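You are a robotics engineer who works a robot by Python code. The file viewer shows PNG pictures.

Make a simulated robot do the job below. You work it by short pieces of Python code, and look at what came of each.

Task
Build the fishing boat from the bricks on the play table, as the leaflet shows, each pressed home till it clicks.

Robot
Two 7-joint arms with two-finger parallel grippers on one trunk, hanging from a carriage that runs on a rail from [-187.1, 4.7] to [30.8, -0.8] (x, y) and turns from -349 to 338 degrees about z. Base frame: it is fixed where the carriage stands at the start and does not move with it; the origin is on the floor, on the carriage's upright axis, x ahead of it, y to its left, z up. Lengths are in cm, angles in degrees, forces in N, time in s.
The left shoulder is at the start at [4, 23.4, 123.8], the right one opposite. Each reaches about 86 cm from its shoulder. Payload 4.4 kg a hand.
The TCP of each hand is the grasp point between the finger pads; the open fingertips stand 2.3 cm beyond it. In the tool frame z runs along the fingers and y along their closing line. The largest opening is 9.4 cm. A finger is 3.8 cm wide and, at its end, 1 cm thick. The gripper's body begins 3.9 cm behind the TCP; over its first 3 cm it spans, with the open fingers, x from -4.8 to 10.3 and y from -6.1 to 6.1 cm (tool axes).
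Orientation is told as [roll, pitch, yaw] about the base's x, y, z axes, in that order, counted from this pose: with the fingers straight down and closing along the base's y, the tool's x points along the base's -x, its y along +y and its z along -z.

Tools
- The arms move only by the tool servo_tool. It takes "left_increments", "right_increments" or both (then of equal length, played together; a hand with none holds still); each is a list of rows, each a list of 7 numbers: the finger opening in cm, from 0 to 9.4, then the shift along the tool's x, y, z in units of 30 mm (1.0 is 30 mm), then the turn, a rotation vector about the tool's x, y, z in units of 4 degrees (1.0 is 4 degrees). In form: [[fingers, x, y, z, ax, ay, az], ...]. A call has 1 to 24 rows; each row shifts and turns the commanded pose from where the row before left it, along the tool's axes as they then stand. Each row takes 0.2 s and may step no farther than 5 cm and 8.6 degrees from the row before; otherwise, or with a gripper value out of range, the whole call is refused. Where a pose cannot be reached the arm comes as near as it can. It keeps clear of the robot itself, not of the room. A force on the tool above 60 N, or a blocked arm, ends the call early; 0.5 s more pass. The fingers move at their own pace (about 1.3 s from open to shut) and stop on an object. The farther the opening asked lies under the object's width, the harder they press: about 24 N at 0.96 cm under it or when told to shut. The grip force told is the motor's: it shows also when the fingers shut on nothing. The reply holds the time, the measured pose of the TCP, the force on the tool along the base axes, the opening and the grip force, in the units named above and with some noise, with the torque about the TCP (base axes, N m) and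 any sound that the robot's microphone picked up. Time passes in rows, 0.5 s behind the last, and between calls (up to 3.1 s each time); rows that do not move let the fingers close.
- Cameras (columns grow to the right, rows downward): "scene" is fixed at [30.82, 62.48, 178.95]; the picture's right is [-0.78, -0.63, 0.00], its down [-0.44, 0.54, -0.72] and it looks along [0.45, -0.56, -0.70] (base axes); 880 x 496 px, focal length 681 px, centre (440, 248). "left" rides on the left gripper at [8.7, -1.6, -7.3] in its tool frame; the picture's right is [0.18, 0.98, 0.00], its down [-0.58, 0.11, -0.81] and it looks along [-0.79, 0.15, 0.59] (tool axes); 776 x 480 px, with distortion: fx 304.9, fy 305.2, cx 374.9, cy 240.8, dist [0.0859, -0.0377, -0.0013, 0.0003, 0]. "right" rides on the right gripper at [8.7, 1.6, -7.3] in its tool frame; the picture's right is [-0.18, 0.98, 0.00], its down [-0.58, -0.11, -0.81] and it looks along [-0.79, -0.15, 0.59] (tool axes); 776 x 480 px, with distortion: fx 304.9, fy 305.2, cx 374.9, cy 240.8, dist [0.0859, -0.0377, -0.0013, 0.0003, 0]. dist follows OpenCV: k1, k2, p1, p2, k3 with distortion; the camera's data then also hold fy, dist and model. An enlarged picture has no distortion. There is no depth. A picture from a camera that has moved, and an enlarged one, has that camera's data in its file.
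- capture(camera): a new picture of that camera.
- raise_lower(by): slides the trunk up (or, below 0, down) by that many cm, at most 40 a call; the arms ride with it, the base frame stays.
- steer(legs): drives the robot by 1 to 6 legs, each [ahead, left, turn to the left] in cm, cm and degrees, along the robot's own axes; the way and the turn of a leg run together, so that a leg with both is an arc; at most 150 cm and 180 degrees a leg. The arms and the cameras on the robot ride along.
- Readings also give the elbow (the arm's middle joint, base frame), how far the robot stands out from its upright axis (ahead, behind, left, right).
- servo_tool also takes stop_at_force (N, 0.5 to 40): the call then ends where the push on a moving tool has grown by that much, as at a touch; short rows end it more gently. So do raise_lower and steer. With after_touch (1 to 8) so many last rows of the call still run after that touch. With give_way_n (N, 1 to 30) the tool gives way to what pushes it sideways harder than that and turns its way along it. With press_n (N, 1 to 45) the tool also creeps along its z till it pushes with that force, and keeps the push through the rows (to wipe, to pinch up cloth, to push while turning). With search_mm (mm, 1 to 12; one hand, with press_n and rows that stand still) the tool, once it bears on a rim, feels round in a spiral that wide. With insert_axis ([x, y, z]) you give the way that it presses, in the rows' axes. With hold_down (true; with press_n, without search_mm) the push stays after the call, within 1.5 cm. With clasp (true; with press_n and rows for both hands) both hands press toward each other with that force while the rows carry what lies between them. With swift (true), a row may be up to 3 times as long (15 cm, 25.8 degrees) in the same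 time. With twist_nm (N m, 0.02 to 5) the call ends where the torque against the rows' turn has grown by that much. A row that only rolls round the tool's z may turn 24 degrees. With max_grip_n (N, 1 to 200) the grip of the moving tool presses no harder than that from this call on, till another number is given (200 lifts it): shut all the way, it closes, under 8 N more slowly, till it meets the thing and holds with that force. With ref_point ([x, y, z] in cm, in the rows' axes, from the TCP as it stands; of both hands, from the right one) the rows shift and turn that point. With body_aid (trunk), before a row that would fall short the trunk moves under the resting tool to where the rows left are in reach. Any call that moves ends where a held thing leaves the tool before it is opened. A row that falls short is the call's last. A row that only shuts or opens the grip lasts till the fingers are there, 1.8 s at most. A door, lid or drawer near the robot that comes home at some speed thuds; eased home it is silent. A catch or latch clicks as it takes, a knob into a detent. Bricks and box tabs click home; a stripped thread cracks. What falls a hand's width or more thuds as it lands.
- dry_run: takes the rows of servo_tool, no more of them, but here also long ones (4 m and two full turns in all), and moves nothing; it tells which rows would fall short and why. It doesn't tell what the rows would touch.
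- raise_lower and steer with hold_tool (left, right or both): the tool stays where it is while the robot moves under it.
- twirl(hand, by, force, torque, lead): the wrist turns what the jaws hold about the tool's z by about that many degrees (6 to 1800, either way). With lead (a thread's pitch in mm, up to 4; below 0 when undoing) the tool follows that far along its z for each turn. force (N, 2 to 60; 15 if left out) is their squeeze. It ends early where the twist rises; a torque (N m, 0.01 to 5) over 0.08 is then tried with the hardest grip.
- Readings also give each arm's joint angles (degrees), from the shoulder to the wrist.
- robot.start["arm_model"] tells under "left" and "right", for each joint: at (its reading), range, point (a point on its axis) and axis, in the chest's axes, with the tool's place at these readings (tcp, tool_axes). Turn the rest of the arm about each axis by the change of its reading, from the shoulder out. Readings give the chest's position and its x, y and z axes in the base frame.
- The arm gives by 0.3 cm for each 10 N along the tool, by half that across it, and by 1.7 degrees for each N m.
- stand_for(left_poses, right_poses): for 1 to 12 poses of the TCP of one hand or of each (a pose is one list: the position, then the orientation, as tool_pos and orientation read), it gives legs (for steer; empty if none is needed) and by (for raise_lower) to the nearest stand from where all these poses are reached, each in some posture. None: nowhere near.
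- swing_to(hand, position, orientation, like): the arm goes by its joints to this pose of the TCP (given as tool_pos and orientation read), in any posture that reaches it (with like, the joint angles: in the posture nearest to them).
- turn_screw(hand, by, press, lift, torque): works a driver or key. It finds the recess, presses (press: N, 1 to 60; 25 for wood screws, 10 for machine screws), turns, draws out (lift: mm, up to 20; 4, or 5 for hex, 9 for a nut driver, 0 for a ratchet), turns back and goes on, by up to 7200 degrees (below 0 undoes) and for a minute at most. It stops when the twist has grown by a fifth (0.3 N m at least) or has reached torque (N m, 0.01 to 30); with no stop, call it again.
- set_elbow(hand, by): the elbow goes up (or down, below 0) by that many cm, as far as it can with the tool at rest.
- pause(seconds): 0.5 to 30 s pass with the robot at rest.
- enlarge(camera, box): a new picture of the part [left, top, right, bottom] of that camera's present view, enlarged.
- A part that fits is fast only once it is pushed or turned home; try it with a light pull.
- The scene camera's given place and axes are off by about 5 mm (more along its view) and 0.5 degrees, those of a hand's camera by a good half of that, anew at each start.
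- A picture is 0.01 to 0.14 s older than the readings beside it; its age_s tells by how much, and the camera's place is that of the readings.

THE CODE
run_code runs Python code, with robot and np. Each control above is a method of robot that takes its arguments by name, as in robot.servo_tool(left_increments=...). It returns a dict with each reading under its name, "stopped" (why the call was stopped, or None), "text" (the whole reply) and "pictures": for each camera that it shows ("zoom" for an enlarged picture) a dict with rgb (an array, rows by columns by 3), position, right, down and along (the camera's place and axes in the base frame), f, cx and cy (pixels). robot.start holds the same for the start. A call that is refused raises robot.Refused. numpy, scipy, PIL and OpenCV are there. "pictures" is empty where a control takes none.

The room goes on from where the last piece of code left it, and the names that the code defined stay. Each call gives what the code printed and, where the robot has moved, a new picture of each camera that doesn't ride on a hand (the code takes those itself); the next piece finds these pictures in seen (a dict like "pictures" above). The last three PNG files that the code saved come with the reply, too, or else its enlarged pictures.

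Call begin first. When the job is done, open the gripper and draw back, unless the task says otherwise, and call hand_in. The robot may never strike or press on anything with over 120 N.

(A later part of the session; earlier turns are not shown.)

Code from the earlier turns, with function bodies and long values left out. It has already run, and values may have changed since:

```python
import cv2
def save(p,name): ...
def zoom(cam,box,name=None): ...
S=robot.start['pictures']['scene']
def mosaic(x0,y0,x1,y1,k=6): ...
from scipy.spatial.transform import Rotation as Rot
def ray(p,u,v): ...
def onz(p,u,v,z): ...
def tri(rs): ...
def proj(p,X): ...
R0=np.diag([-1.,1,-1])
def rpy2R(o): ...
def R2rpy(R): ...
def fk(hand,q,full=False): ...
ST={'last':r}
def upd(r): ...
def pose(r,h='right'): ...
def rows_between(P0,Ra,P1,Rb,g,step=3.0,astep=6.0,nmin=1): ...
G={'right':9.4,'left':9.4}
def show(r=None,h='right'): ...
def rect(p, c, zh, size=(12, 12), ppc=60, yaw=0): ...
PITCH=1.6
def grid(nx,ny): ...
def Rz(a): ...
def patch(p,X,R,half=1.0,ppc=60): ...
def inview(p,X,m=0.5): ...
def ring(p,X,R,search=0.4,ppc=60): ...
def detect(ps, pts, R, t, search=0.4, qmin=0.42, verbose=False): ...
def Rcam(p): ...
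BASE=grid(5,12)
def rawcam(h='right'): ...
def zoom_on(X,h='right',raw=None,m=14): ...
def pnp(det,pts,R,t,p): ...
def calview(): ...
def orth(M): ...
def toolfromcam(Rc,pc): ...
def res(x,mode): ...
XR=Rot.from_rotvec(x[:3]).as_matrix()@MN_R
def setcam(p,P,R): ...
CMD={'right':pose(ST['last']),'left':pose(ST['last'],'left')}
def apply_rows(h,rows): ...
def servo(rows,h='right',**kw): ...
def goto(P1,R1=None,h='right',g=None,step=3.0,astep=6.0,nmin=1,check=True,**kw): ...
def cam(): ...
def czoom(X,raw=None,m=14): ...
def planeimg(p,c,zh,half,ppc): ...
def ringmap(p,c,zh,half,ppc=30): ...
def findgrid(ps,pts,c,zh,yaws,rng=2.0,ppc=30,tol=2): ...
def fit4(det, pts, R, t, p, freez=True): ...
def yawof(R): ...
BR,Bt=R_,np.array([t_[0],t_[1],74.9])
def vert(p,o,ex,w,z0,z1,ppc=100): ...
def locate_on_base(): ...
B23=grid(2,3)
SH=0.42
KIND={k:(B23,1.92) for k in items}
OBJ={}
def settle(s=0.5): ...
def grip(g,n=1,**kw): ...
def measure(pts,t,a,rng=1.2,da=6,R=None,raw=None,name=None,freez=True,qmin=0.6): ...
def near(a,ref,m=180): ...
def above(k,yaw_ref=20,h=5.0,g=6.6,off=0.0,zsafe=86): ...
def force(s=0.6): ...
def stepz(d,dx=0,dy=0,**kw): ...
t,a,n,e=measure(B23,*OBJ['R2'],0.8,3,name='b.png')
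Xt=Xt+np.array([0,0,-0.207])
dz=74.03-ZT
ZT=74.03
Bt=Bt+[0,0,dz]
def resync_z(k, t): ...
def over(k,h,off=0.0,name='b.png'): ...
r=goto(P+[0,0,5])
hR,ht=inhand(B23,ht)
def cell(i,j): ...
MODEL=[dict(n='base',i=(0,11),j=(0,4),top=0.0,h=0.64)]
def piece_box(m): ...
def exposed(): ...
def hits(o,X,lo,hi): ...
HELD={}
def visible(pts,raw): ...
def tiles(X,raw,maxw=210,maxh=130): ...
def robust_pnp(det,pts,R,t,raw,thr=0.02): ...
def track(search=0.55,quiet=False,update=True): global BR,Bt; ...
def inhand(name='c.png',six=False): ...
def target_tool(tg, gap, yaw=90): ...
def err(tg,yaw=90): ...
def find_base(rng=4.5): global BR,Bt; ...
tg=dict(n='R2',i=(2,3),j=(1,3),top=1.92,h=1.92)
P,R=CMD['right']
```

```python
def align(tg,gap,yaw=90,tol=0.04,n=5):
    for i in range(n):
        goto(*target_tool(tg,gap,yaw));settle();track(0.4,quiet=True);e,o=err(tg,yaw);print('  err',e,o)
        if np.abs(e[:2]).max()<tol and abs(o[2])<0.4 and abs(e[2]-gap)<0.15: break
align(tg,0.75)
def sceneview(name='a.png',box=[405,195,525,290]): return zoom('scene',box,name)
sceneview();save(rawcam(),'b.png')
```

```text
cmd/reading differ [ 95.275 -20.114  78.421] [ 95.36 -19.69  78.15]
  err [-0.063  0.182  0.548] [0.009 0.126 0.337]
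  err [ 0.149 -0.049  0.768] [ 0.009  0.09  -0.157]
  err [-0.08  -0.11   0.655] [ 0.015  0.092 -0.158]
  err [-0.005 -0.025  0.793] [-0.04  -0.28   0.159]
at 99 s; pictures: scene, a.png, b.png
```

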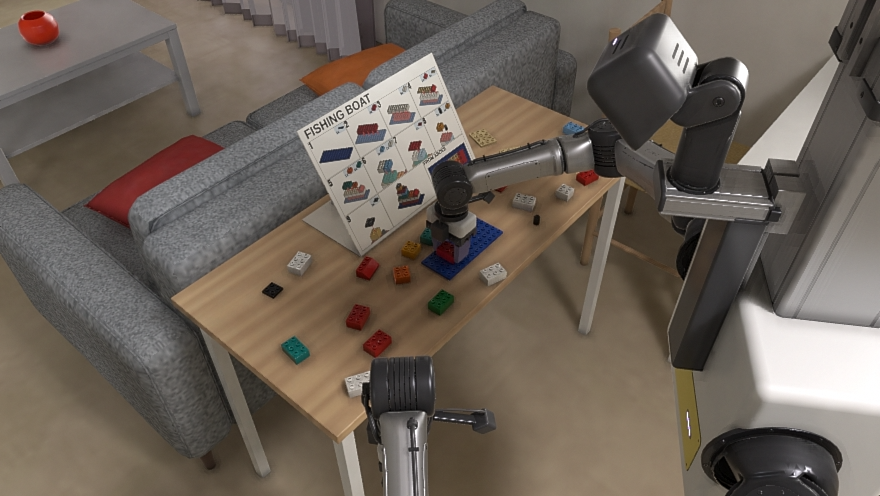

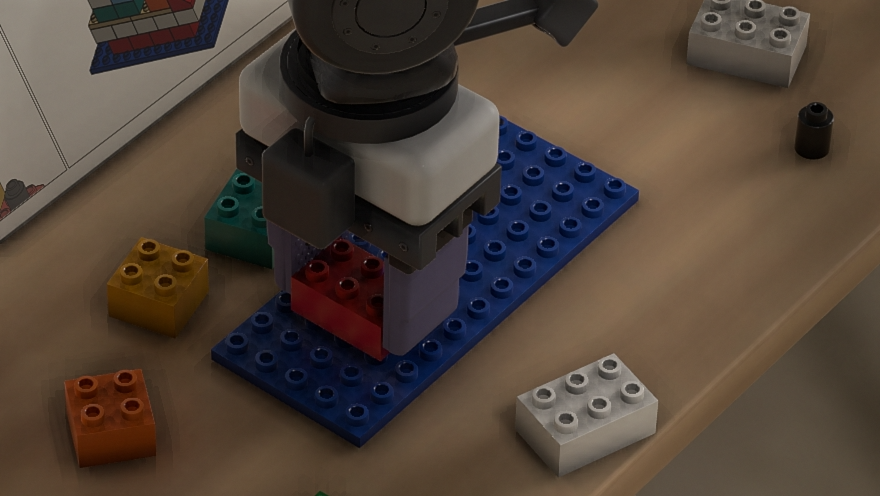

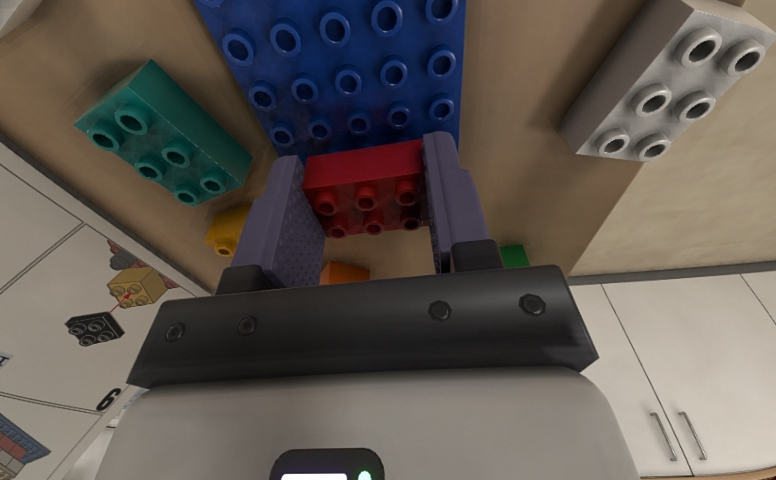

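```python
def sound(r):
    return [l for l in r['text'].split('\n') if any(w in l.lower() for w in('sound','click','heard','thud','crack','micro'))]
def state(tg,yaw=90):
    F,T=force();s=sound(ST['last']);P0,R0_=CMD['right'];track(0.4,quiet=True);e,o=err(tg,yaw);CMD['right']=(CMD['right'][0],CMD['right'][1])
    print('  err',e,o,'F',F,'T',T,s);return e,F
for d in [0.4,0.2,0.2,0.2,0.2,0.2,0.2,0.2]:
    r=stepz(d);s=sound(r);print(d,s,r['right_ft_force']);e,F=state(tg)
    if s or F[2]>22: break
inhand();print(r['text']);sceneview()
```

```text
0.4 [] [0.2, -0.4, -0.3]
  err [ 0.05  -0.089  0.483] [-0.038 -0.269  0.163] F [ 0.1  0.9 -0.5] T [-0.02 -0.02  0.01] []
0.2 [] [-1.7, 0.4, 2.4]
  err [ 0.071 -0.106  0.394] [-0.036 -0.458  0.151] F [-0.3  1.7  2.6] T [ 0.04  0.06 -0.02] []
0.2 [] [-2.2, 0.4, 7.9]
  err [ 0.071 -0.104  0.388] [-0.011 -0.411  0.161] F [-2.3  0.   6.7] T [0.04 0.06 0.04] []
0.2 [] [-3.7, 0.1, 12.6]
  err [ 0.072 -0.106  0.39 ] [-0.019 -0.456  0.146] F [-3.4 -1.  12.4] T [ 0.05  0.1  -0.03] []
0.2 [] [-4.7, -0.6, 15.6]
  err [ 0.07  -0.105  0.39 ] [-0.044 -0.465  0.121] F [-4.2 -1.3 15.6] T [ 0.04  0.1  -0.01] []
0.2 [] [-4.9, -1.6, 22.7]
  err [ 0.068 -0.105  0.389] [-0.099 -0.461  0.082] F [-4.7 -1.3 21.9] T [ 0.01  0.1  -0.01] []
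0.2 [] [-7.3, -1.1, 24.3]
  err [ 0.068 -0.104  0.387] [-0.081 -0.468  0.087] F [-5.7 -1.7 23.2] T [ 0.03  0.17 -0.04] []
  in hand [ 0.449 -0.035 -0.661] -0.21 6 0.0027 6dof [ 0.453 -0.036 -0.665] [ 0.135 -0.292 -0.131] 0.0018
time: 105.3
left_tool_pos: [63.61, 29.66, 95.06]
left_orientation: [0.0, 0.0, 30.0]
left_ft_force: [0.1, 0.4, 0.2]
left_torque: [0.0, -0.05, -0.01]
left_gripper_width: 9.39
left_gripper_force: 0.1
left_joint angles: [60.1, 27.8, -58.7, 117.1, 72.1, -115.1, 77.9]
left_elbow: [41.22, 49.79, 98.32]
right_tool_pos: [95.6, -20.19, 77.99]
right_orientation: [-0.1, -0.4, 89.3]
right_ft_force: [-7.3, -1.1, 24.3]
right_torque: [0.01, 0.16, 0.0]
right_gripper_width: 4.64
right_gripper_force: 23.8
right_joint angles: [35.5, 66.6, -49.7, 91.2, 70.8, -78.8, -40.3]
right_elbow: [72.59, -42.28, 101.18]
right joints allow a turn about the tool's z of: [250.0, -130.0]
trunk travel left (down, up): [-27.5, 49.5]
robot x, y, heading: [30.32, -0.67, 29.7]
stands out: [52.1, 9.4, 46.1, 64.4]
chest position: [30.63, -0.89, 113.94]
chest axes: [[0.8665, 0.4991, 0.0003], [-0.4991, 0.8665, -0.001], [-0.0007, 0.0007, 1.0]]
at 106 s; pictures: scene, c.png, a.png
```

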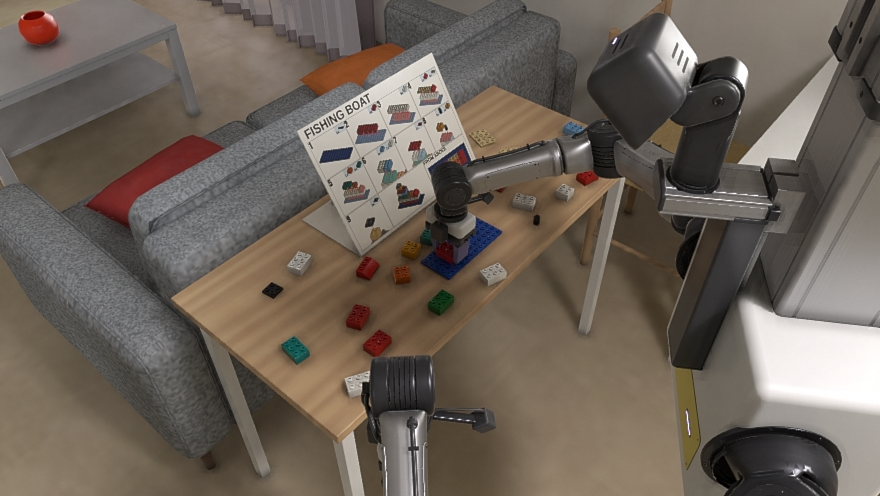

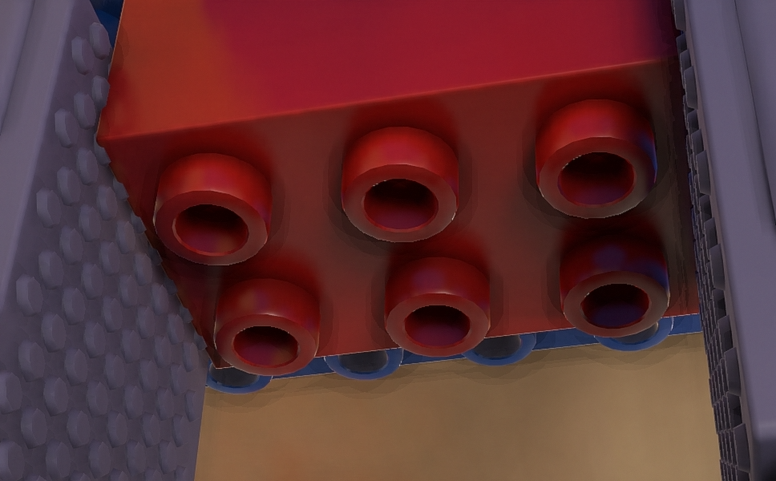

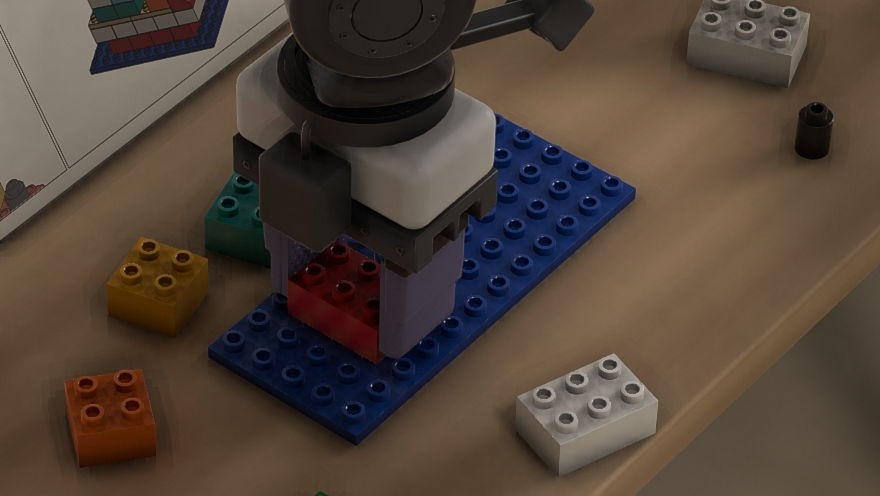

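```python
r=servo([[0,0,0,-0.6/3,0,0,0]]*4);settle();track();print(err(tg));
P,R=CMD['right'];goto(*target_tool(tg,1.5));settle();track()
def rel():
    track(0.4,quiet=True);return err(tg)
def test(moves,label):
    e0,o0=rel();D=[];O=[]
    for d in moves:
        P,R=CMD['right'];goto(P+BR@np.array(d,float),check=False);e,o=rel();D.append(e-e0-d);O.append(o-o0);e0,o0=e,o
    D=np.array(D);print(label,'rms',np.sqrt((D**2).mean(0)),'rot',np.sqrt((np.array(O)**2).mean(0)));print(D.T)
test([[0,0,0]]*4,'zero')
test([[0,0,.1],[0,0,-.1]]*4,'z0.1')
test([[0,0,.4],[0,0,-.4]]*4,'z0.4')
test([[.05,0,0],[-.05,0,0]]*4,'x0.05')
test([[0,.02,0]]*6,'y0.02')
```

```text
cmd/reading differ [ 95.265 -20.148  80.454] [ 95.32 -20.07  79.24]
  track 8/16 e=0.0081 base [ 95.426 -24.2  ] -0.63 moved [0.253 0.17 ] tool tilt [-1.544 -2.704]
(array([-0.153, -0.27 ,  1.884]), array([-1.534, -2.709, -0.154]))
  track 13/13 e=0.0009 base [ 95.422 -24.352] -0.57 moved [-0.004 -0.152] tool tilt [1.535 2.736]
zero rms [0.002 0.009 0.004] rot [0.012 0.033 0.007]
[[ 0.    -0.004  0.001 -0.   ]
 [-0.018 -0.004  0.002  0.   ]
 [ 0.002 -0.009 -0.001  0.   ]]
z0.1 rms [0.047 0.05  0.064] rot [0.03  0.031 0.016]
[[ 0.067  0.031 -0.002  0.    -0.017 -0.01  -0.068  0.084]
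 [ 0.058  0.009  0.005 -0.002  0.009  0.011  0.082 -0.097]
 [-0.004  0.034 -0.122  0.009 -0.03   0.126  0.003  0.01 ]]
z0.4 rms [0.098 0.077 0.035] rot [0.032 0.056 0.022]
[[ 0.064 -0.173  0.026 -0.081  0.167 -0.029  0.011 -0.08 ]
 [-0.084  0.017 -0.003  0.104 -0.046 -0.136  0.007  0.094]
 [ 0.008 -0.037  0.021 -0.036  0.05  -0.052  0.025 -0.031]]
x0.05 rms [0.065 0.035 0.079] rot [0.039 0.036 0.021]
[[-0.035  0.118 -0.052  0.062  0.09  -0.017 -0.051 -0.031]
 [-0.018  0.051  0.028 -0.014 -0.027 -0.039 -0.007 -0.06 ]
 [ 0.016 -0.106  0.096 -0.088 -0.026  0.109 -0.008  0.097]]
y0.02 rms [0.046 0.042 0.066] rot [0.06  0.021 0.014]
[[ 0.062 -0.043  0.053 -0.064 -0.002  0.001]
 [ 0.014  0.062  0.046 -0.05  -0.029 -0.032]
 [-0.119  0.018 -0.026  0.105 -0.005 -0.002]]
at 123 s; pictures: scene, 555_zoom.png, 558_zoom.png, 561_zoom.png
```

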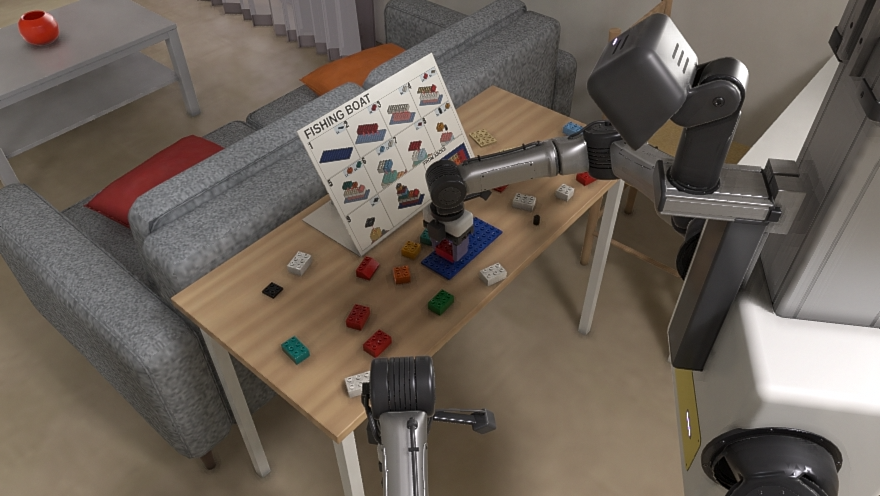

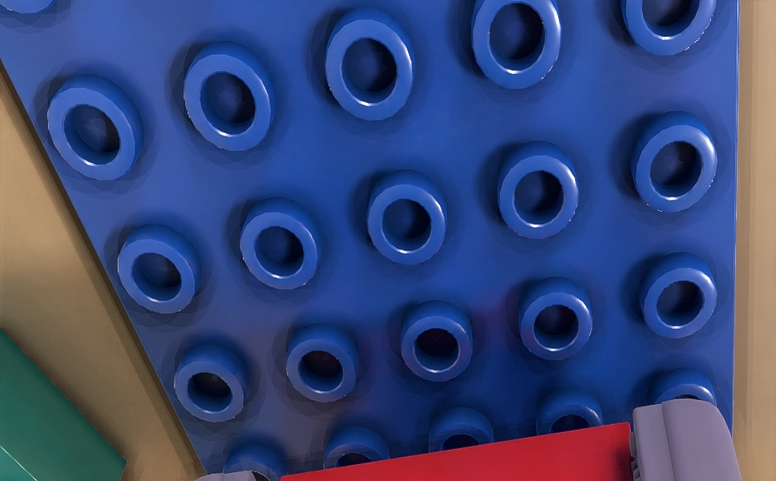

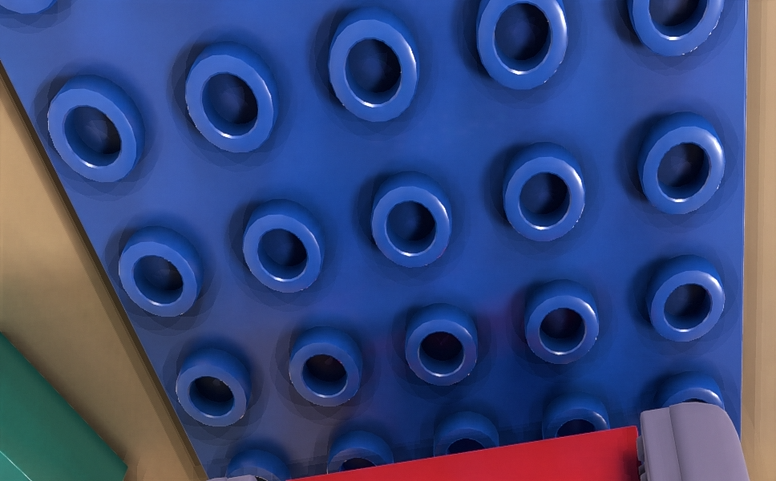

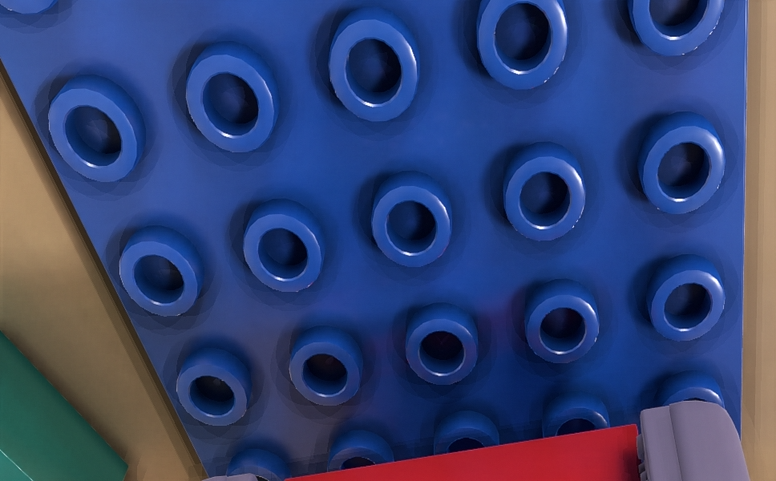

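```python
def servo(rows,h='right',**kw):
    r=upd(robot.servo_tool(**{h+'_increments':rows},**kw));G[h]=rows[-1][0]
    if r['stopped']: print('STOPPED:',r['stopped'][:110])
    s=sound(r)
    if s: print('  SOUND',s);ST['snd']=ST.get('snd',[])+s
    return r
def upd(r):
    ST['last']=r
    for h in('left','right'): CMD[h]=pose(r,h)
    return r
def settle(s=0.5):
    r=upd(robot.pause(seconds=s));s=sound(r)
    if s: print('  SOUND',s);ST['snd']=ST.get('snd',[])+s
    return r
def track(search=0.55,quiet=False):
    global BR,Bt
    raw=cam();pts=exposed();pts=pts[visible(pts,raw)]
    ps=tiles(pts@BR.T+Bt,raw);ST['tiles']=ps
    det=detect(ps,pts,BR,Bt,search,0.6)
    if len(det)<4 or len(det)<0.5*len(pts): raise RuntimeError('track: %d of %d'%(len(det),len(pts)))
    Ro,to,e,det=robust_pnp(det,pts,BR,Bt,raw)
    Rc=Ro.T;pc=-Rc@to;Rm=Rc@XR.T;Pm=pc-Rm@Xt
    P,R=CMD['right']
    D=R@Rm.T;ya=np.degrees(np.arctan2(D[1,0]-D[0,1],D[0,0]+D[1,1]))
    dt=np.degrees(Rot.from_matrix(Rz(ya)@Rm@R.T).magnitude())
    if dt>0.45 or len(det)<8:   # few studs: take the tilt from the readings
        R_,t_,e=fit4(det,pts,BR,Bt,raw);Rm=R_.T@R;Pm=R_.T@(P-t_);ya=yawof(R_)
    nBR=Rz(ya);nBt=np.r_[(P-nBR@Pm)[:2],ZT+0.64+SH]
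    zerr=(nBR@Pm+nBt-P)[2]
    if e>0.015 or abs(zerr)>0.45: raise RuntimeError('track doubtful e=%.3f dt=%.2f zerr=%.2f n=%d/%d'%(e,dt,zerr,len(det),len(pts)))
    if not quiet: print('  track %d/%d e=%.4f dt=%.2f zerr=%.2f base %s %.2f moved %s'%(len(det),len(pts),e,dt,zerr,nBt[:2],ya,(nBt-Bt)[:2]))
    BR,Bt=nBR,nBt;CMD['right']=(BR@Pm+Bt,BR@Rm)
    return Pm,Rm,len(det),len(pts)
def nudge(d,o=(0,0,0),yaw=90,n=1,**kw):
    # shift d (model axes) and turn o (axes of the piece), about the held piece
    P,R=CMD['right'];rv=R.T@BR@Rz(yaw)@np.array(o,float)
    c=R0@HELD['t']+[0,0,SH+HELD['h']] if HELD else np.zeros(3)
    dl=R.T@BR@np.array(d,float)-np.cross(np.radians(rv),c)
    return servo([[G['right']]+list(map(float,dl/3/n))+list(map(float,rv/4/n))]*n,**kw)
def look(tg,yaw=90,lab=''):
    F,T=force(0.5);track(0.5,quiet=True);e,o=err(tg,yaw);print('  %s err'%lab,e,o.round(2),'F',F);return e,o,F
def touchdown(tg,yaw=90,tol=0.045,tries=10):
    e,o,F=look(tg,yaw,'start')
    nudge([-e[0],-e[1],0.8-e[2]],-o,yaw);e,o,F=look(tg,yaw,'hover')
    m=e.copy();V=0.05**2
    def kal(m,V,e,z=True):
        V=V+0.02**2;K=V/(V+0.05**2);m=m+K*(e-m)*[1,1,z];return m,V*(1-K)
    for i in range(tries):
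        d=np.array([0,0,0.62])-m;nudge(d,-0.6*o*(np.abs(o)>0.2),yaw);m=m+d;e,o,F=look(tg,yaw,'hover');m,V=kal(m,V,e)
        d=np.array([0,0,0.28])-m;nudge(d,(0,0,0),yaw);m=m+d;e,o,F=look(tg,yaw,'touch');m,V=kal(m,V,e,False)
        if e[2]<0.33 or np.linalg.norm(e[:2])<tol: return e,F,m[2]
    raise RuntimeError('no seat')
settle();inhand();e,F,dep=touchdown(tg)
```

```text
in hand [ 0.449 -0.037 -0.662] -0.17 6 0.0024 6dof [ 0.452 -0.038 -0.665] [ 0.144 -0.258 -0.086] 0.0014
  start err [0.071 0.176 1.28 ] [1.51 2.69 0.01] F [-0.7 -0.4 -0.2]
  hover err [0.014 0.004 0.802] [ 0.18 -0.39  0.01] F [ 0.6  0.8 -0.3]
  hover err [0.003 0.015 0.563] [-0.18 -0.03  0.01] F [-1.1  0.1 -0.8]
  touch err [0.005 0.035 0.313] [-0.17 -0.07 -0.15] F [-0.7 -0.3  1.7]
at 128 s; pictures: scene, c.png
```

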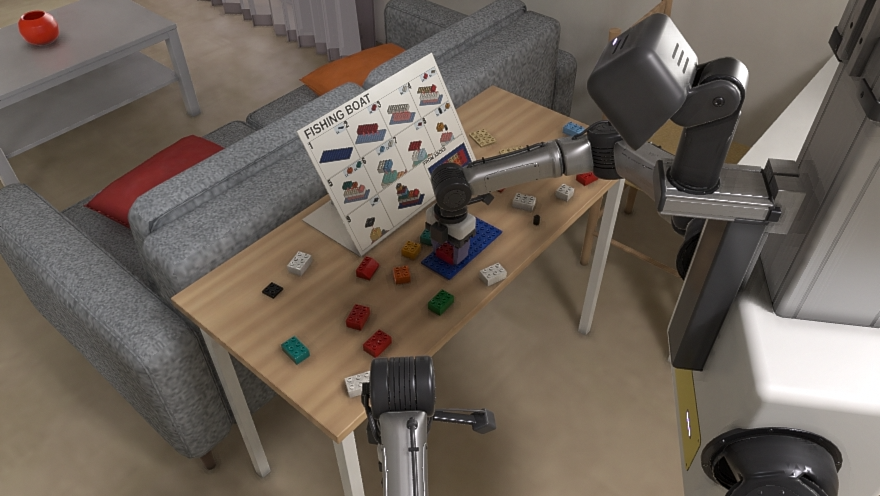

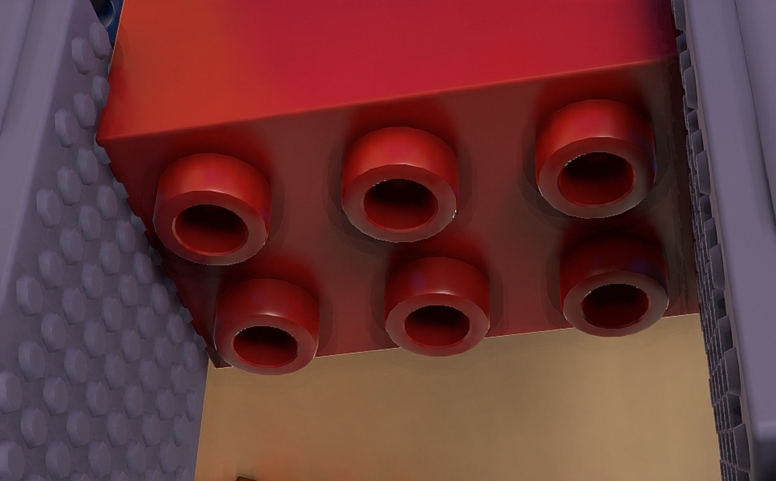

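```python
ST['snd']=[];tot=0
for i in range(8):
    r=nudge([0,0,-0.2]);tot+=0.2;e,o,F=look(tg,90,'press %.1f'%tot)
    if ST['snd'] or F[2]>30: break
print(r['text'][-300:]);inhand();print(err(tg))
```

```text
press 0.2 err [0.003 0.029 0.309] [-0.2  -0.2  -0.13] F [-0.6  0.3  4.8]
  press 0.4 err [0.008 0.025 0.274] [-0.18 -0.29 -0.11] F [-2.7  0.3 10.3]
  press 0.6 err [0.01  0.032 0.269] [-0.17 -0.15 -0.12] F [-2.8 -1.5 11.3]
  press 0.8 err [0.013 0.035 0.041] [-0.12 -0.1  -0.13] F [-3.4 -0.4 12.9]
  SOUND ['heard: click']
  press 1.0 err [ 0.011  0.033 -0.024] [-0.08 -0.14 -0.09] F [-3.8 -1.4 14.9]
n about the tool's z of: [250.0, -130.0]
trunk travel left (down, up): [-27.5, 49.5]
robot x, y, heading: [30.32, -0.67, 29.7]
stands out: [52.2, 9.4, 46.2, 64.2]
chest position: [30.54, -0.8, 114.1]
chest axes: [[0.8665, 0.4991, 0.0], [-0.4991, 0.8665, -0.0006], [-0.0003, 0.0005, 1.0]]
heard: click
  in hand [ 0.451 -0.037 -0.661] -0.20 6 0.0024 6dof [ 0.454 -0.038 -0.664] [ 0.14  -0.232 -0.118] 0.0017
(array([ 0.01 ,  0.035, -0.023]), array([-0.075, -0.135, -0.122]))
at 133 s; pictures: scene, c.png
```

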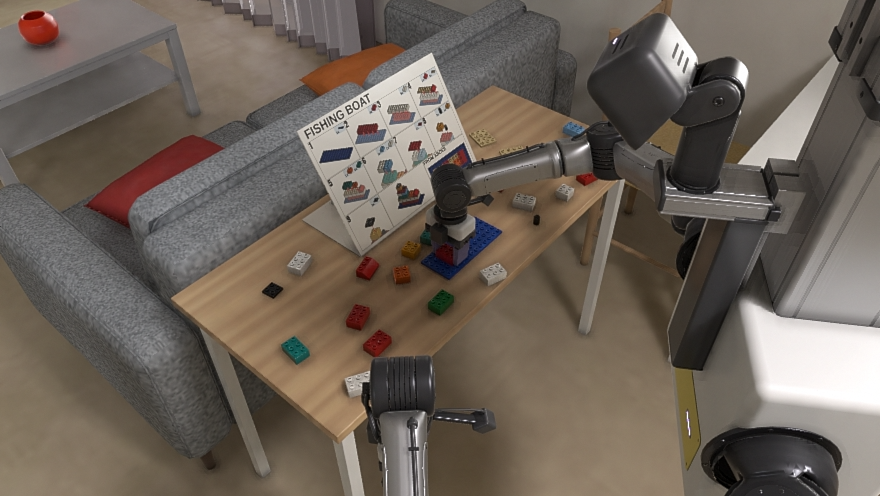

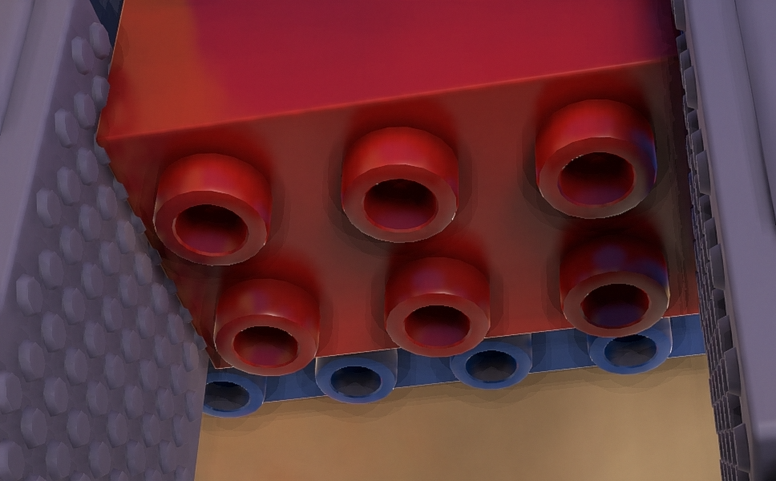

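```python
def release(tg,g=6.2,up=6):
    F,T=force()
    if F[2]>3: nudge([0,0,(F[2]-2)*0.036],n=2)
    F,T=force();print('  before opening F',F)
    grip(g);HELD.clear();MODEL.append(tg)
    P,R=CMD['right'];goto(P+[0,0,up],step=1.5,check=False)
def piece_studs(m):
    si=m.get('si',m['i']);return np.array([np.r_[cell(i,j),m['top']] for i in range(si[0],si[1]+1) for j in range(m['j'][0],m['j'][1]+1)])
def verify(tg,name='b.png'):
    # pose of the last piece against the rest of the model
    raw=cam();allp=exposed();allp=allp[visible(allp,raw)];mine=piece_studs(tg)
    own=np.array([np.abs(mine-p).sum(1).min()<.01 for p in allp])
    ps=tiles(allp@BR.T+Bt,raw);d0=detect(ps,allp[~own],BR,Bt,0.5,0.6)
    Ro,to,e,d0=robust_pnp(d0,allp[~own],BR,Bt,raw);Rc=Rcam(raw);R1,t1=Rc@Ro,Rc@to+raw['position']
    c=mine.mean(0);pts=allp[own]-c
    z=czoom(np.r_[(mine+[1.5,1.5,0]),(mine-[1.5,1.5,2.5]),(mine+[1.5,-1.5,-2.5]),(mine+[-1.5,1.5,0])]@BR.T+Bt,raw,5);save(z,name)
    d1=detect(z,pts,R1,R1@c+t1,0.5,0.5)
    # height with x,y held at the grid
    R2,t2,e2=fit4(d1,pts,R1,R1@c+t1,raw,len(d1)>2)
    print('  verify',tg['n'],'off',R1.T@(t2-t1)-c,'yaw %.2f'%yawof(R1.T@R2),len(d0),len(d1),round(e,4),round(e2,4))
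nudge([0,0,-0.2]);look(tg,90,'more')
release(tg)
P,R=CMD['right'];goto(P+[0,-2,0]);settle();track();verify(tg);sceneview()
```

```text
more err [ 0.014  0.033 -0.024] [-0.08 -0.17 -0.14] F [-5.3  0.1 19.6]
  before opening F [ 0.2 -0.1  3.2]
  track 30/30 e=0.0019 dt=0.11 zerr=-0.01 base [ 95.446 -24.439] -0.73 moved [-0.039 -0.059]
  verify R2 off [ 0.002 -0.006  0.003] yaw 0.01 24 6 0.0014 0.0007
at 139 s; pictures: scene, b.png, a.png
```

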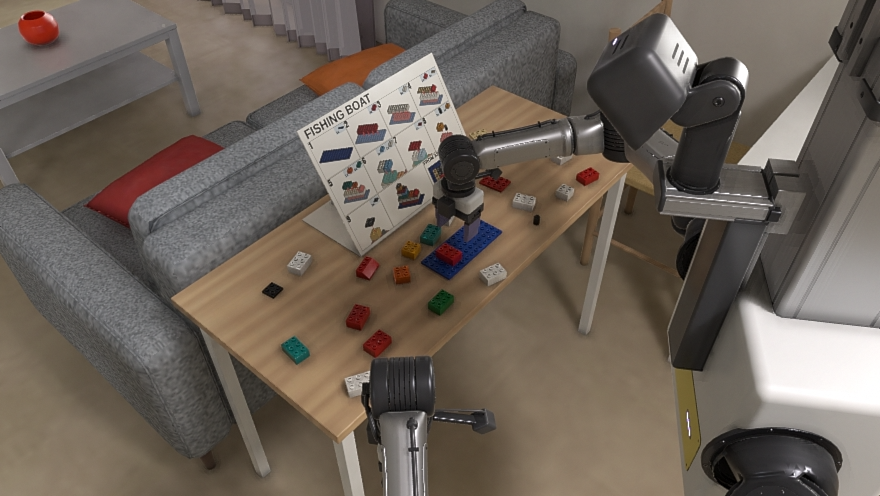

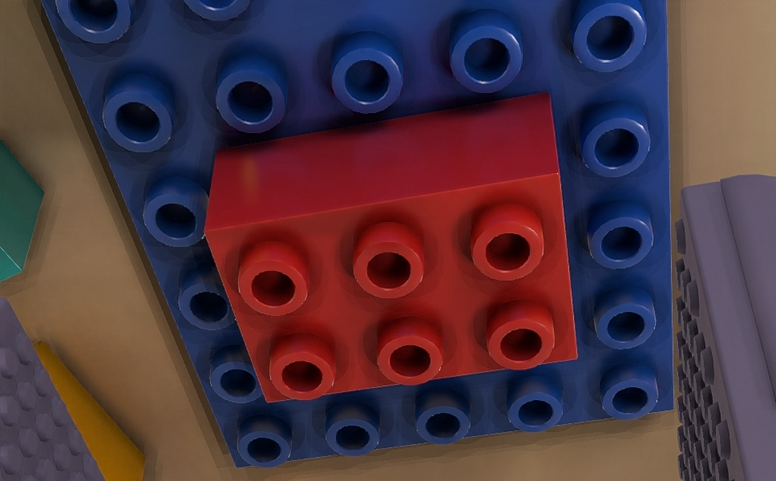

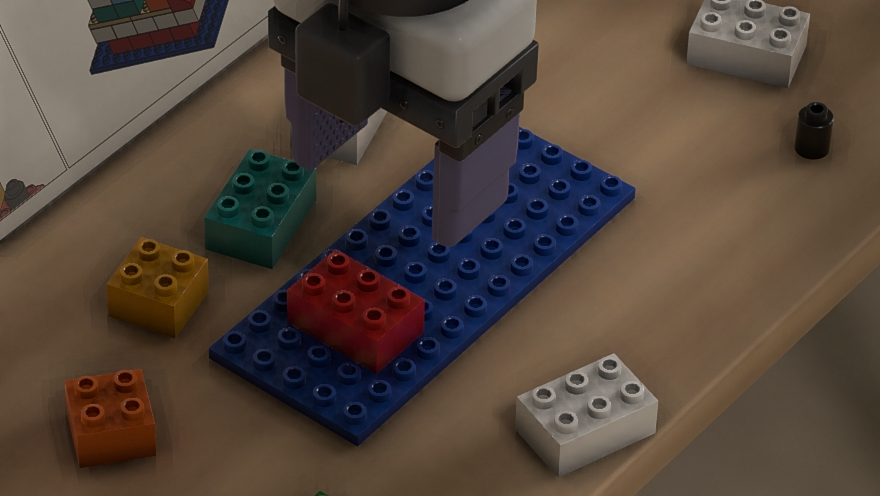

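```python
def ztop(): return ZT+0.64+SH+max(m['top'] for m in MODEL)
def zsafe(): return max(84.,ztop()+2.3+1.0+2.5)
def above(k,yaw_ref=20,h=5.0,g=6.6,off=0.0):
    t,a=OBJ[k];pts,hh=KIND[k];a=near(a,yaw_ref,90 if len(pts)==4 else 180) if len(pts)>1 else yaw_ref
    P,R=CMD['right'];zs=zsafe()
    if P[2]<zs-0.3: goto([P[0],P[1],zs])
    xt=rpy2R([0,0,a])[:,0]
    goto(np.r_[(t+off*xt)[:2],zs],a,g=g)
    goto(np.r_[(t+off*xt)[:2],ZT+2.3+h],a);settle()
    t,a,n,e=measure(pts,t,a,name='b.png');print(k,'at',t,round(a,2),n,round(e,4))
    if e>0.02 or abs(t[2]-ZT-hh-SH)>0.5: raise RuntimeError('doubtful measure')
    OBJ[k]=(resync_z(k,t),a)
def over(k,h,off=0.0,name='b.png',**kw):
    t,a=OBJ[k];xt=rpy2R([0,0,a])[:,0]
    r=goto(np.r_[(t+off*xt)[:2],ZT+2.3+h],a,step=1.0,**kw)
    if r['stopped']: raise RuntimeError('touched something on the way down')
    settle()
    t,a,n,e=measure(KIND[k][0],t,a,0.6,3,name=name,qmin=0.5)
    if e>0.02 or abs(t[2]-ZT-KIND[k][1]-SH)>0.5: raise RuntimeError('doubtful measure %s %s %s'%(t,n,e))
    if n>2: t=resync_z(k,t)
    OBJ[k]=(t,a)
    P,R=CMD['right'];it=R.T@(t-P);print(k,round(a,2),n,round(e,4),'in tool',it,'tip over table %.2f'%(P[2]-2.3-ZT));return it,P[2]-2.3-ZT
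EXT={6:(1.6,2.4),4:(1.6,1.6),12:(3.2,2.4),3:(0.8,2.4),1:(0.8,0.8)}
def pick(k,yaw_ref=20,off=0.55,h=0.75,g=6.4,skip=False):
    if not skip: above(k,yaw_ref,g=g,off=off)
    over(k,2.9,off)
    it,hh=over(k,h,off,stop_at_force=6)
    for i in range(3):
        if abs(it[1])<0.2 and abs(it[0]+off)<0.12 and abs(hh-h)<0.15: break
        it,hh=over(k,h,off)
    grip(0);r=settle();w=r['right_gripper_width'];print('  grip',w,r['right_gripper_force'],r['right_ft_force'])
    pts,ph=KIND[k];HELD.update(pts=pts,R=np.eye(3),t=np.array([-it[0],0,-it[2]]),ext=EXT[len(pts)],h=ph,k=k)
    if abs(w-(2*HELD['ext'][1]-0.16))>0.25: raise RuntimeError('odd grip width')
    P,R=CMD['right'];goto(P+[0,0,3],step=1.5,check=False);goto([P[0],P[1],zsafe()]);settle();inhand()
BIAS=np.array([0.005,0.02,-0.015])
def err(tg,yaw=90):
    P,R=CMD['right'];Rl=R@R0
    c=BR.T@(P+Rl@HELD['t']-Bt);Rh=Rz(-yaw)@BR.T@Rl@HELD['R']
    return c-piece_studs(tg).mean(0)-Rz(yaw-90)@BIAS,Rot.from_matrix(Rh).as_euler('xyz',degrees=True)
def check_base():
    # from the scene camera: has the model moved since it was last seen?
    pass
def approach(tg,yaw=90,side=(0,-0.35),clear=None):
    side=np.r_[side,0]
    P,R=target_tool(tg,0,yaw);zs=zsafe()
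    goto(np.r_[(P+R[:,0]*4)[:2],max(zs,P[2]+7)],R);settle()
    b0=Bt.copy();find_base()
    if np.linalg.norm(Bt-b0)>0.7: raise RuntimeError('the base seems to have moved')
    track()
    P,R=target_tool(tg,clear or 3.0,yaw);goto(P+BR@side,R);settle();track();inhand()
    P,R=target_tool(tg,1.0,yaw);r=goto(P+BR@side,R,step=0.7,stop_at_force=5)
    if r['stopped']: raise RuntimeError('touched early')
def press(tg,yaw=90,fmax=32):
    ST['snd']=[];tot=0
    for i in range(12):
        d=0.25;nudge([0,0,-d]);tot+=d;e,o,F=look(tg,yaw,'press %.2f'%tot)
        if any('click' in s for s in ST['snd']):
            if F[2]<15 or e[2]>0.04: nudge([0,0,-0.15]);look(tg,yaw,'more')
            return True
        if F[2]>fmax: break
    return False
def finish(tg,yaw=90,g=6.2):
    release(tg,g)
    P,R=CMD['right'];goto(P+R[:,0]*2);settle();track();verify(tg)
pick('R3')
tg=dict(n='R3',i=(4,5),j=(1,3),top=1.92,h=1.92)
approach(tg);touchdown(tg);sceneview()
```

```text
R3 at [91.421  7.502 76.377] 1.24 6 0.0011
R3 1.29 6 0.0019 in tool [-0.494 -0.055  2.931] tip over table 2.97
R3 1.29 6 0.0027 in tool [-0.539 -0.006  0.654] tip over table 0.69
  grip 4.68 24.0 [0.6, -0.1, 0.2]
  in hand [ 0.497 -0.033 -0.609] -0.08 6 0.0039 6dof [ 0.504 -0.035 -0.615] [ 0.195 -0.503  0.034] 0.0017
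  base found [ 95.346 -25.939] -1.48 q 0.30 shift [-0.1 -1.5]
Traceback (most recent call last):
  File "code33", line 68, in <module>
    approach(tg);touchdown(tg);sceneview()
    ~~~~~~~~^^^^
  File "code33", line 49, in approach
    if np.linalg.norm(Bt-b0)>0.7: raise RuntimeError('the base seems to have moved')
                                  ^^^^^^^^^^^^^^^^^^^^^^^^^^^^^^^^^^^^^^^^^^^^^^^^^^
RuntimeError: the base seems to have moved
at 156 s; pictures: scene, b.png, c.png
```

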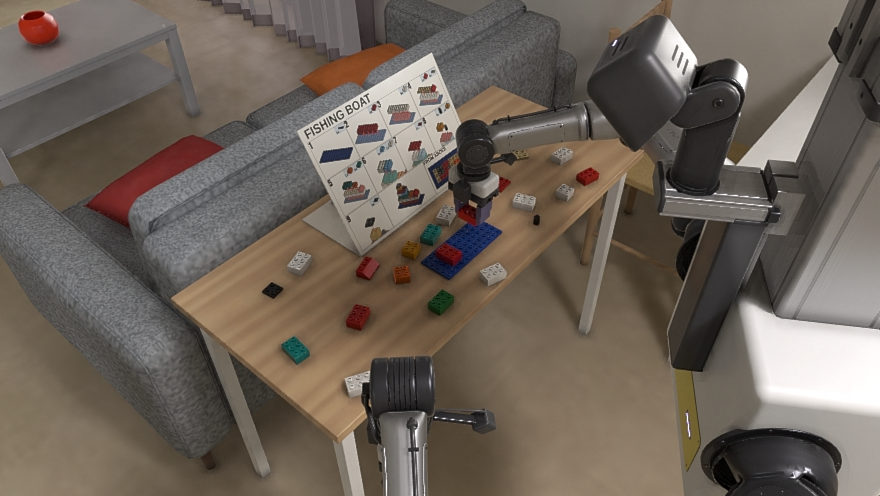

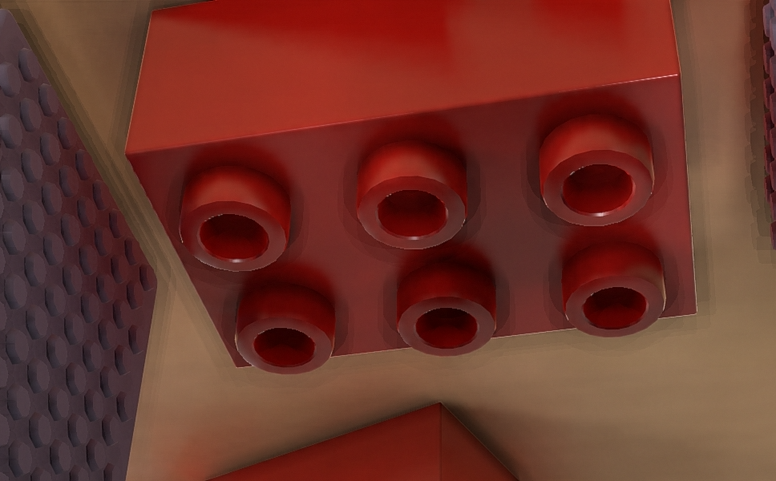

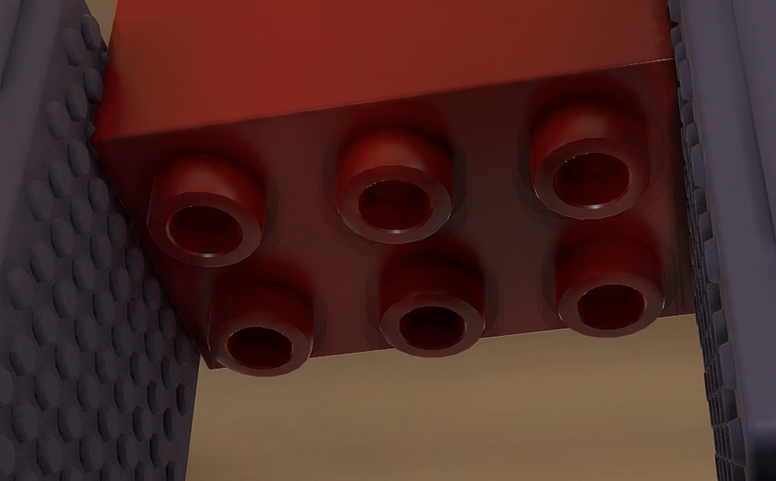

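```python
Bt=Bt+[0.1,1.5,0];BR=Rz(-0.73)
def findmodel(ps,c,yaws,rng=5,ppc=20):
    pts=exposed();half=(10+rng+0.8,)*2;n=int(half[0]*ppc);s=int(rng*ppc);maps={}
    for lv in set(np.round(pts[:,2],2)):
        sc=np.clip(np.max([ringmap(p,c,c[2]+lv,half,ppc)[0] for p in ps],0)-0.3,0,1)
        maps[lv]=cv2.GaussianBlur(cv2.dilate(sc,np.ones((3,3))),(0,0),1.0)
    best=(-1,)
    for a in yaws:
        o=np.round(pts@Rz(a).T*ppc).astype(int);acc=np.zeros((2*s+1,2*s+1),np.float32)
        for (dx,dy,_),lv in zip(o,np.round(pts[:,2],2)): acc+=maps[lv][n+dy-s:n+dy+s+1,n+dx-s:n+dx+s+1]
        iy,ix=np.unravel_index(acc.argmax(),acc.shape)
        if acc.max()>best[0]:
            a2=acc.copy();a2[max(iy-10,0):iy+11,max(ix-10,0):ix+11]=0
            best=(acc.max(),np.array([c[0]+(ix-s)/ppc,c[1]+(iy-s)/ppc,c[2]]),a,a2.max())
    return best[1],best[2],best[0]/len(pts),best[3]/len(pts)
def scene_base(off):
    c=Bt-off;uv=proj(S,c+[0,0,2])[0]
    z=zoom('scene',[int(uv[0]-75),int(uv[1]-50),int(uv[0]+75),int(uv[1]+48)])
    t,a,q,q2=findmodel([z],c,yawof(BR)+np.arange(-4,4.1,0.5));return t+off,a,q,q2
print(Bt,scene_base(np.array([0.9,0.35,0])))
track();print(Bt)
```

```text
[ 95.446 -24.439  75.09 ] (array([ 95.246, -24.239,  75.09 ]), np.float64(-0.73), np.float32(0.47859165), np.float32(0.40696827))
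  track 20/20 e=0.0006 dt=0.03 zerr=-0.01 base [ 95.362 -24.308] -0.67 moved [-0.084  0.131]
[ 95.362 -24.308  75.09 ]
at 156 s; pictures: 665_zoom.png, 667_zoom.png
```

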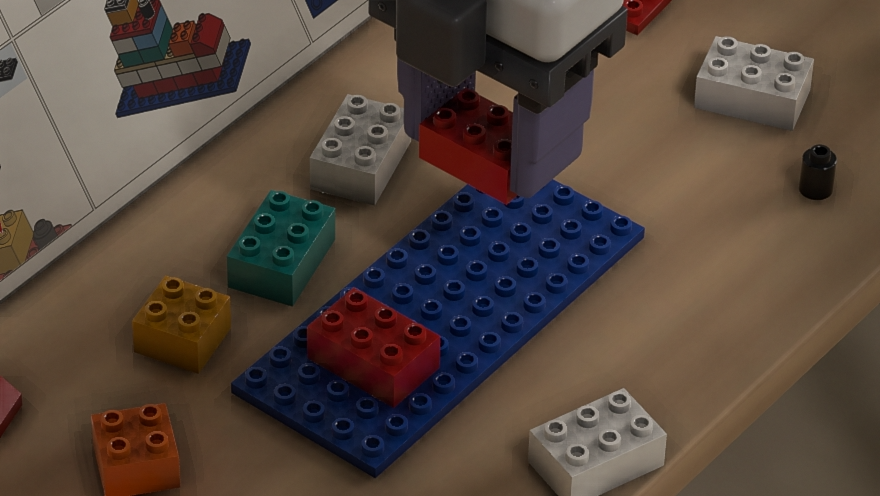

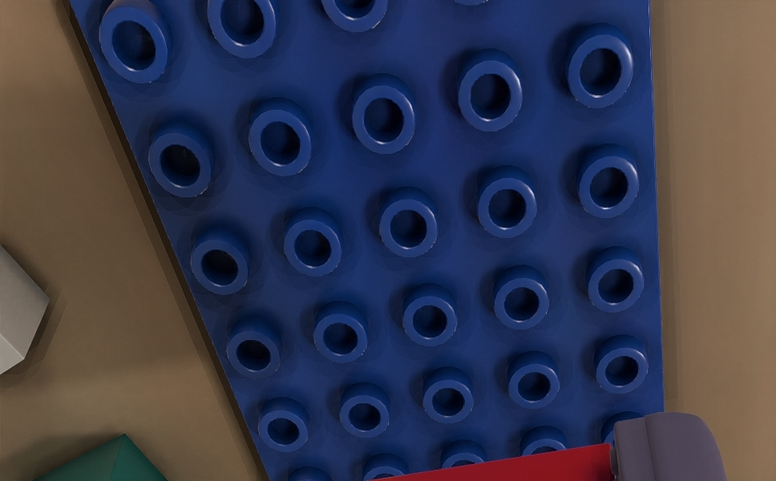

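```python
SOFF=np.array([1.03,0.25,0])
def base_check():
    t,a,q,q2=scene_base(SOFF);d=(t-Bt)[:2];print('  scene check: shift',d,'yaw',round(a,1),'q %.2f/%.2f'%(q,q2))
    if np.linalg.norm(d)>0.6: raise RuntimeError('the base seems to have moved')
def approach(tg,yaw=90,side=(0,-0.35),clear=3.0):
    side=np.r_[side,0]
    P,R=target_tool(tg,0,yaw);zs=zsafe()
    goto(np.r_[(P+R[:,0]*3)[:2],max(zs,P[2]+6)],R);settle()
    base_check();track()
    P,R=target_tool(tg,clear,yaw);goto(P+BR@side,R);settle();track();inhand()
    P,R=target_tool(tg,1.0,yaw);r=goto(P+BR@side,R,step=0.7,stop_at_force=5)
    if r['stopped']: raise RuntimeError('touched early')
    settle();base_check()
approach(tg);touchdown(tg);sceneview()
```

```text
scene check: shift [0.05 0.  ] yaw -0.7 q 0.46/0.39
  track 21/21 e=0.0008 dt=0.08 zerr=0.05 base [ 95.482 -24.409] -0.75 moved [ 0.119 -0.101]
  track 16/16 e=0.0010 dt=0.04 zerr=-0.00 base [ 95.483 -24.392] -0.75 moved [0.001 0.017]
  in hand [ 0.507 -0.035 -0.622] -0.11 6 0.004 6dof [ 0.517 -0.037 -0.63 ] [ 0.133 -0.518 -0.033] 0.0019
  scene check: shift [-0.05  0.05] yaw -0.7 q 0.29/0.23
  start err [-0.048 -0.484  1.069] [ 0.24 -0.22 -0.01] F [-0.1 -0.3  0. ]
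  hover err [-0.     0.003  0.717] [-0.08  0.17 -0.04] F [-0.4 -0.2 -0.4]
  hover err [-0.003 -0.004  0.606] [-0.08  0.18 -0.05] F [ 0.5 -0.5 -0.4]
  touch err [0.    0.017 0.325] [-0.08  0.17 -0.1 ] F [ 0.3  0.  -0.6]
at 164 s; pictures: scene, c.png, a.png
```

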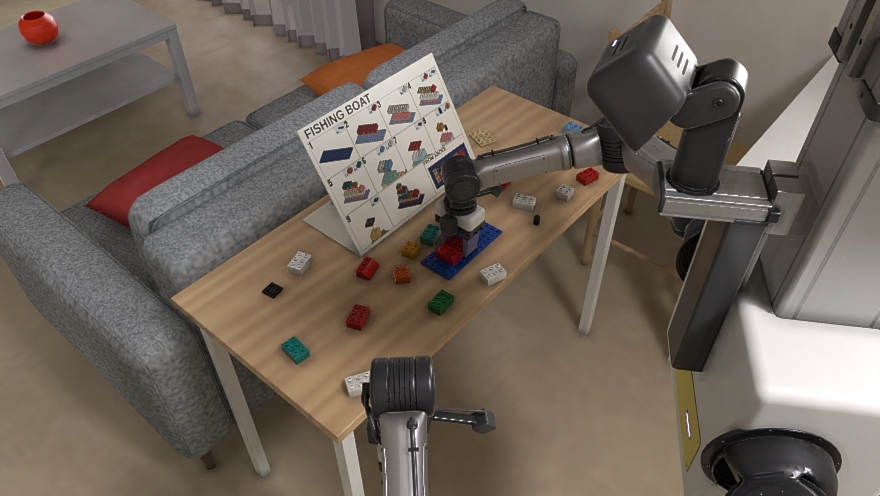

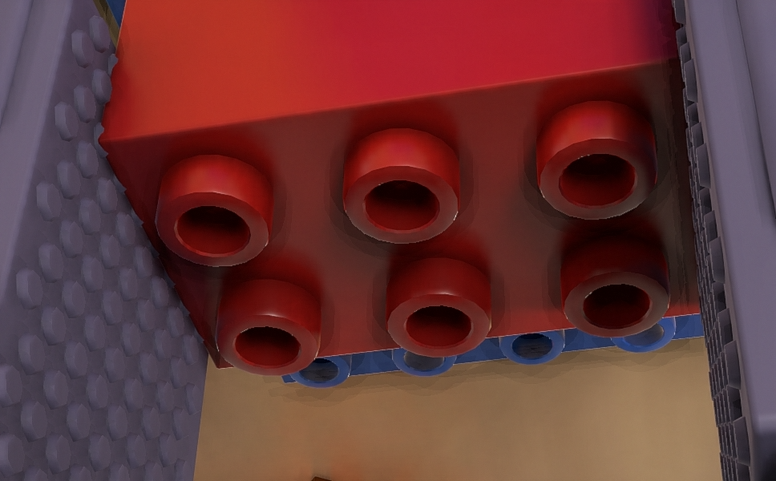

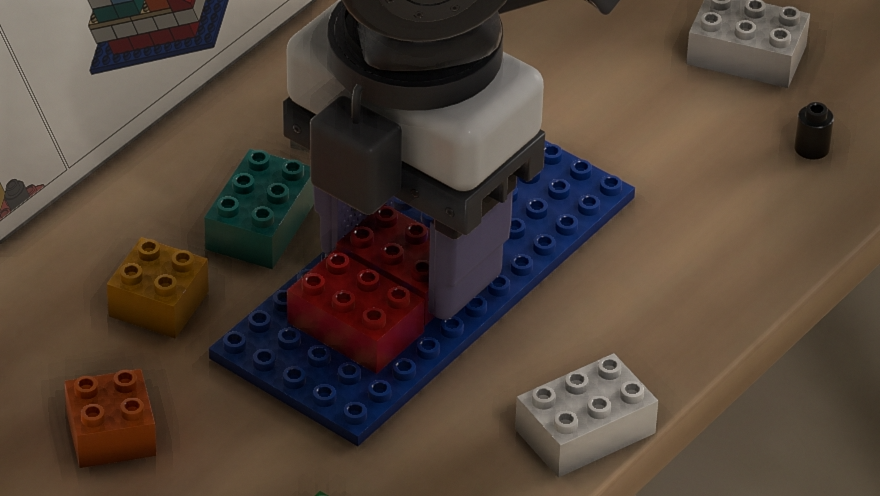

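```python
assert press(tg)
finish(tg)
pick('R1')
tg=dict(n='R1',i=(6,7),j=(1,3),top=1.92,h=1.92)
approach(tg);touchdown(tg);sceneview()
```

```text
press 0.25 err [0.005 0.013 0.302] [-0.04  0.1  -0.1 ] F [-2.4  0.9  7.4]
  press 0.50 err [0.005 0.005 0.289] [-0.05 -0.06 -0.08] F [-2.8  1.1 10.6]
  press 0.75 err [0.008 0.007 0.247] [-0.03 -0.04 -0.12] F [-4.3  0.  14.5]
  SOUND ['heard: click']
  press 1.00 err [-0.001  0.009 -0.005] [-0.1   0.03 -0.09] F [-2.4  0.2 14.7]
  more err [-0.     0.009 -0.005] [-0.1   0.04 -0.09] F [-3.1 -0.8 18.3]
  before opening F [ 0.5 -1.8  5.5]
  track 38/38 e=0.0021 dt=0.04 zerr=0.02 base [ 95.433 -24.22 ] -0.49 moved [-0.04   0.242]
  verify R3 off [-0.001  0.     0.   ] yaw -0.01 33 6 0.002 0.0006
R1 at [98.842  4.981 76.402] 20.43 6 0.0006
R1 20.34 6 0.0016 in tool [-0.391 -0.188  2.833] tip over table 2.87
R1 20.23 6 0.0039 in tool [-0.525  0.147  0.652] tip over table 0.69
  grip 4.65 24.5 [-0.2, -0.3, 0.3]
  in hand [ 0.547 -0.039 -0.654] 0.16 6 0.005 6dof [ 0.562 -0.043 -0.668] [ 0.074 -0.731  0.215] 0.0015
  scene check: shift [-0.05  0.  ] yaw -1.0 q 0.47/0.40
  track 23/23 e=0.0008 dt=0.05 zerr=0.03 base [ 95.404 -24.189] -0.48 moved [-0.029  0.03 ]
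  track 23/23 e=0.0015 dt=0.04 zerr=0.07 base [ 95.49  -24.236] -0.48 moved [ 0.086 -0.046]
  in hand [ 0.53  -0.032 -0.642] -0.07 6 0.0041 6dof [ 0.544 -0.035 -0.654] [ 0.009 -0.61  -0.048] 0.0013
  scene check: shift [-0.05  0.  ] yaw -0.5 q 0.32/0.26
  start err [ 0.059 -0.324  1.055] [-0.12  0.28 -0.02] F [-0.1 -0.1  0. ]
  hover err [-0.027 -0.06   0.785] [ 0.21 -0.1  -0.01] F [-0.6 -0.3 -1.5]
  hover err [0.061 0.014 0.647] [ 0.18 -0.09 -0.03] F [ 0.3 -0.4  0.1]
  touch err [ 0.007 -0.006  0.349] [ 0.22 -0.17 -0.1 ] F [-0.3 -0.5  1.3]
at 196 s; pictures: scene, b.png, c.png, a.png
```

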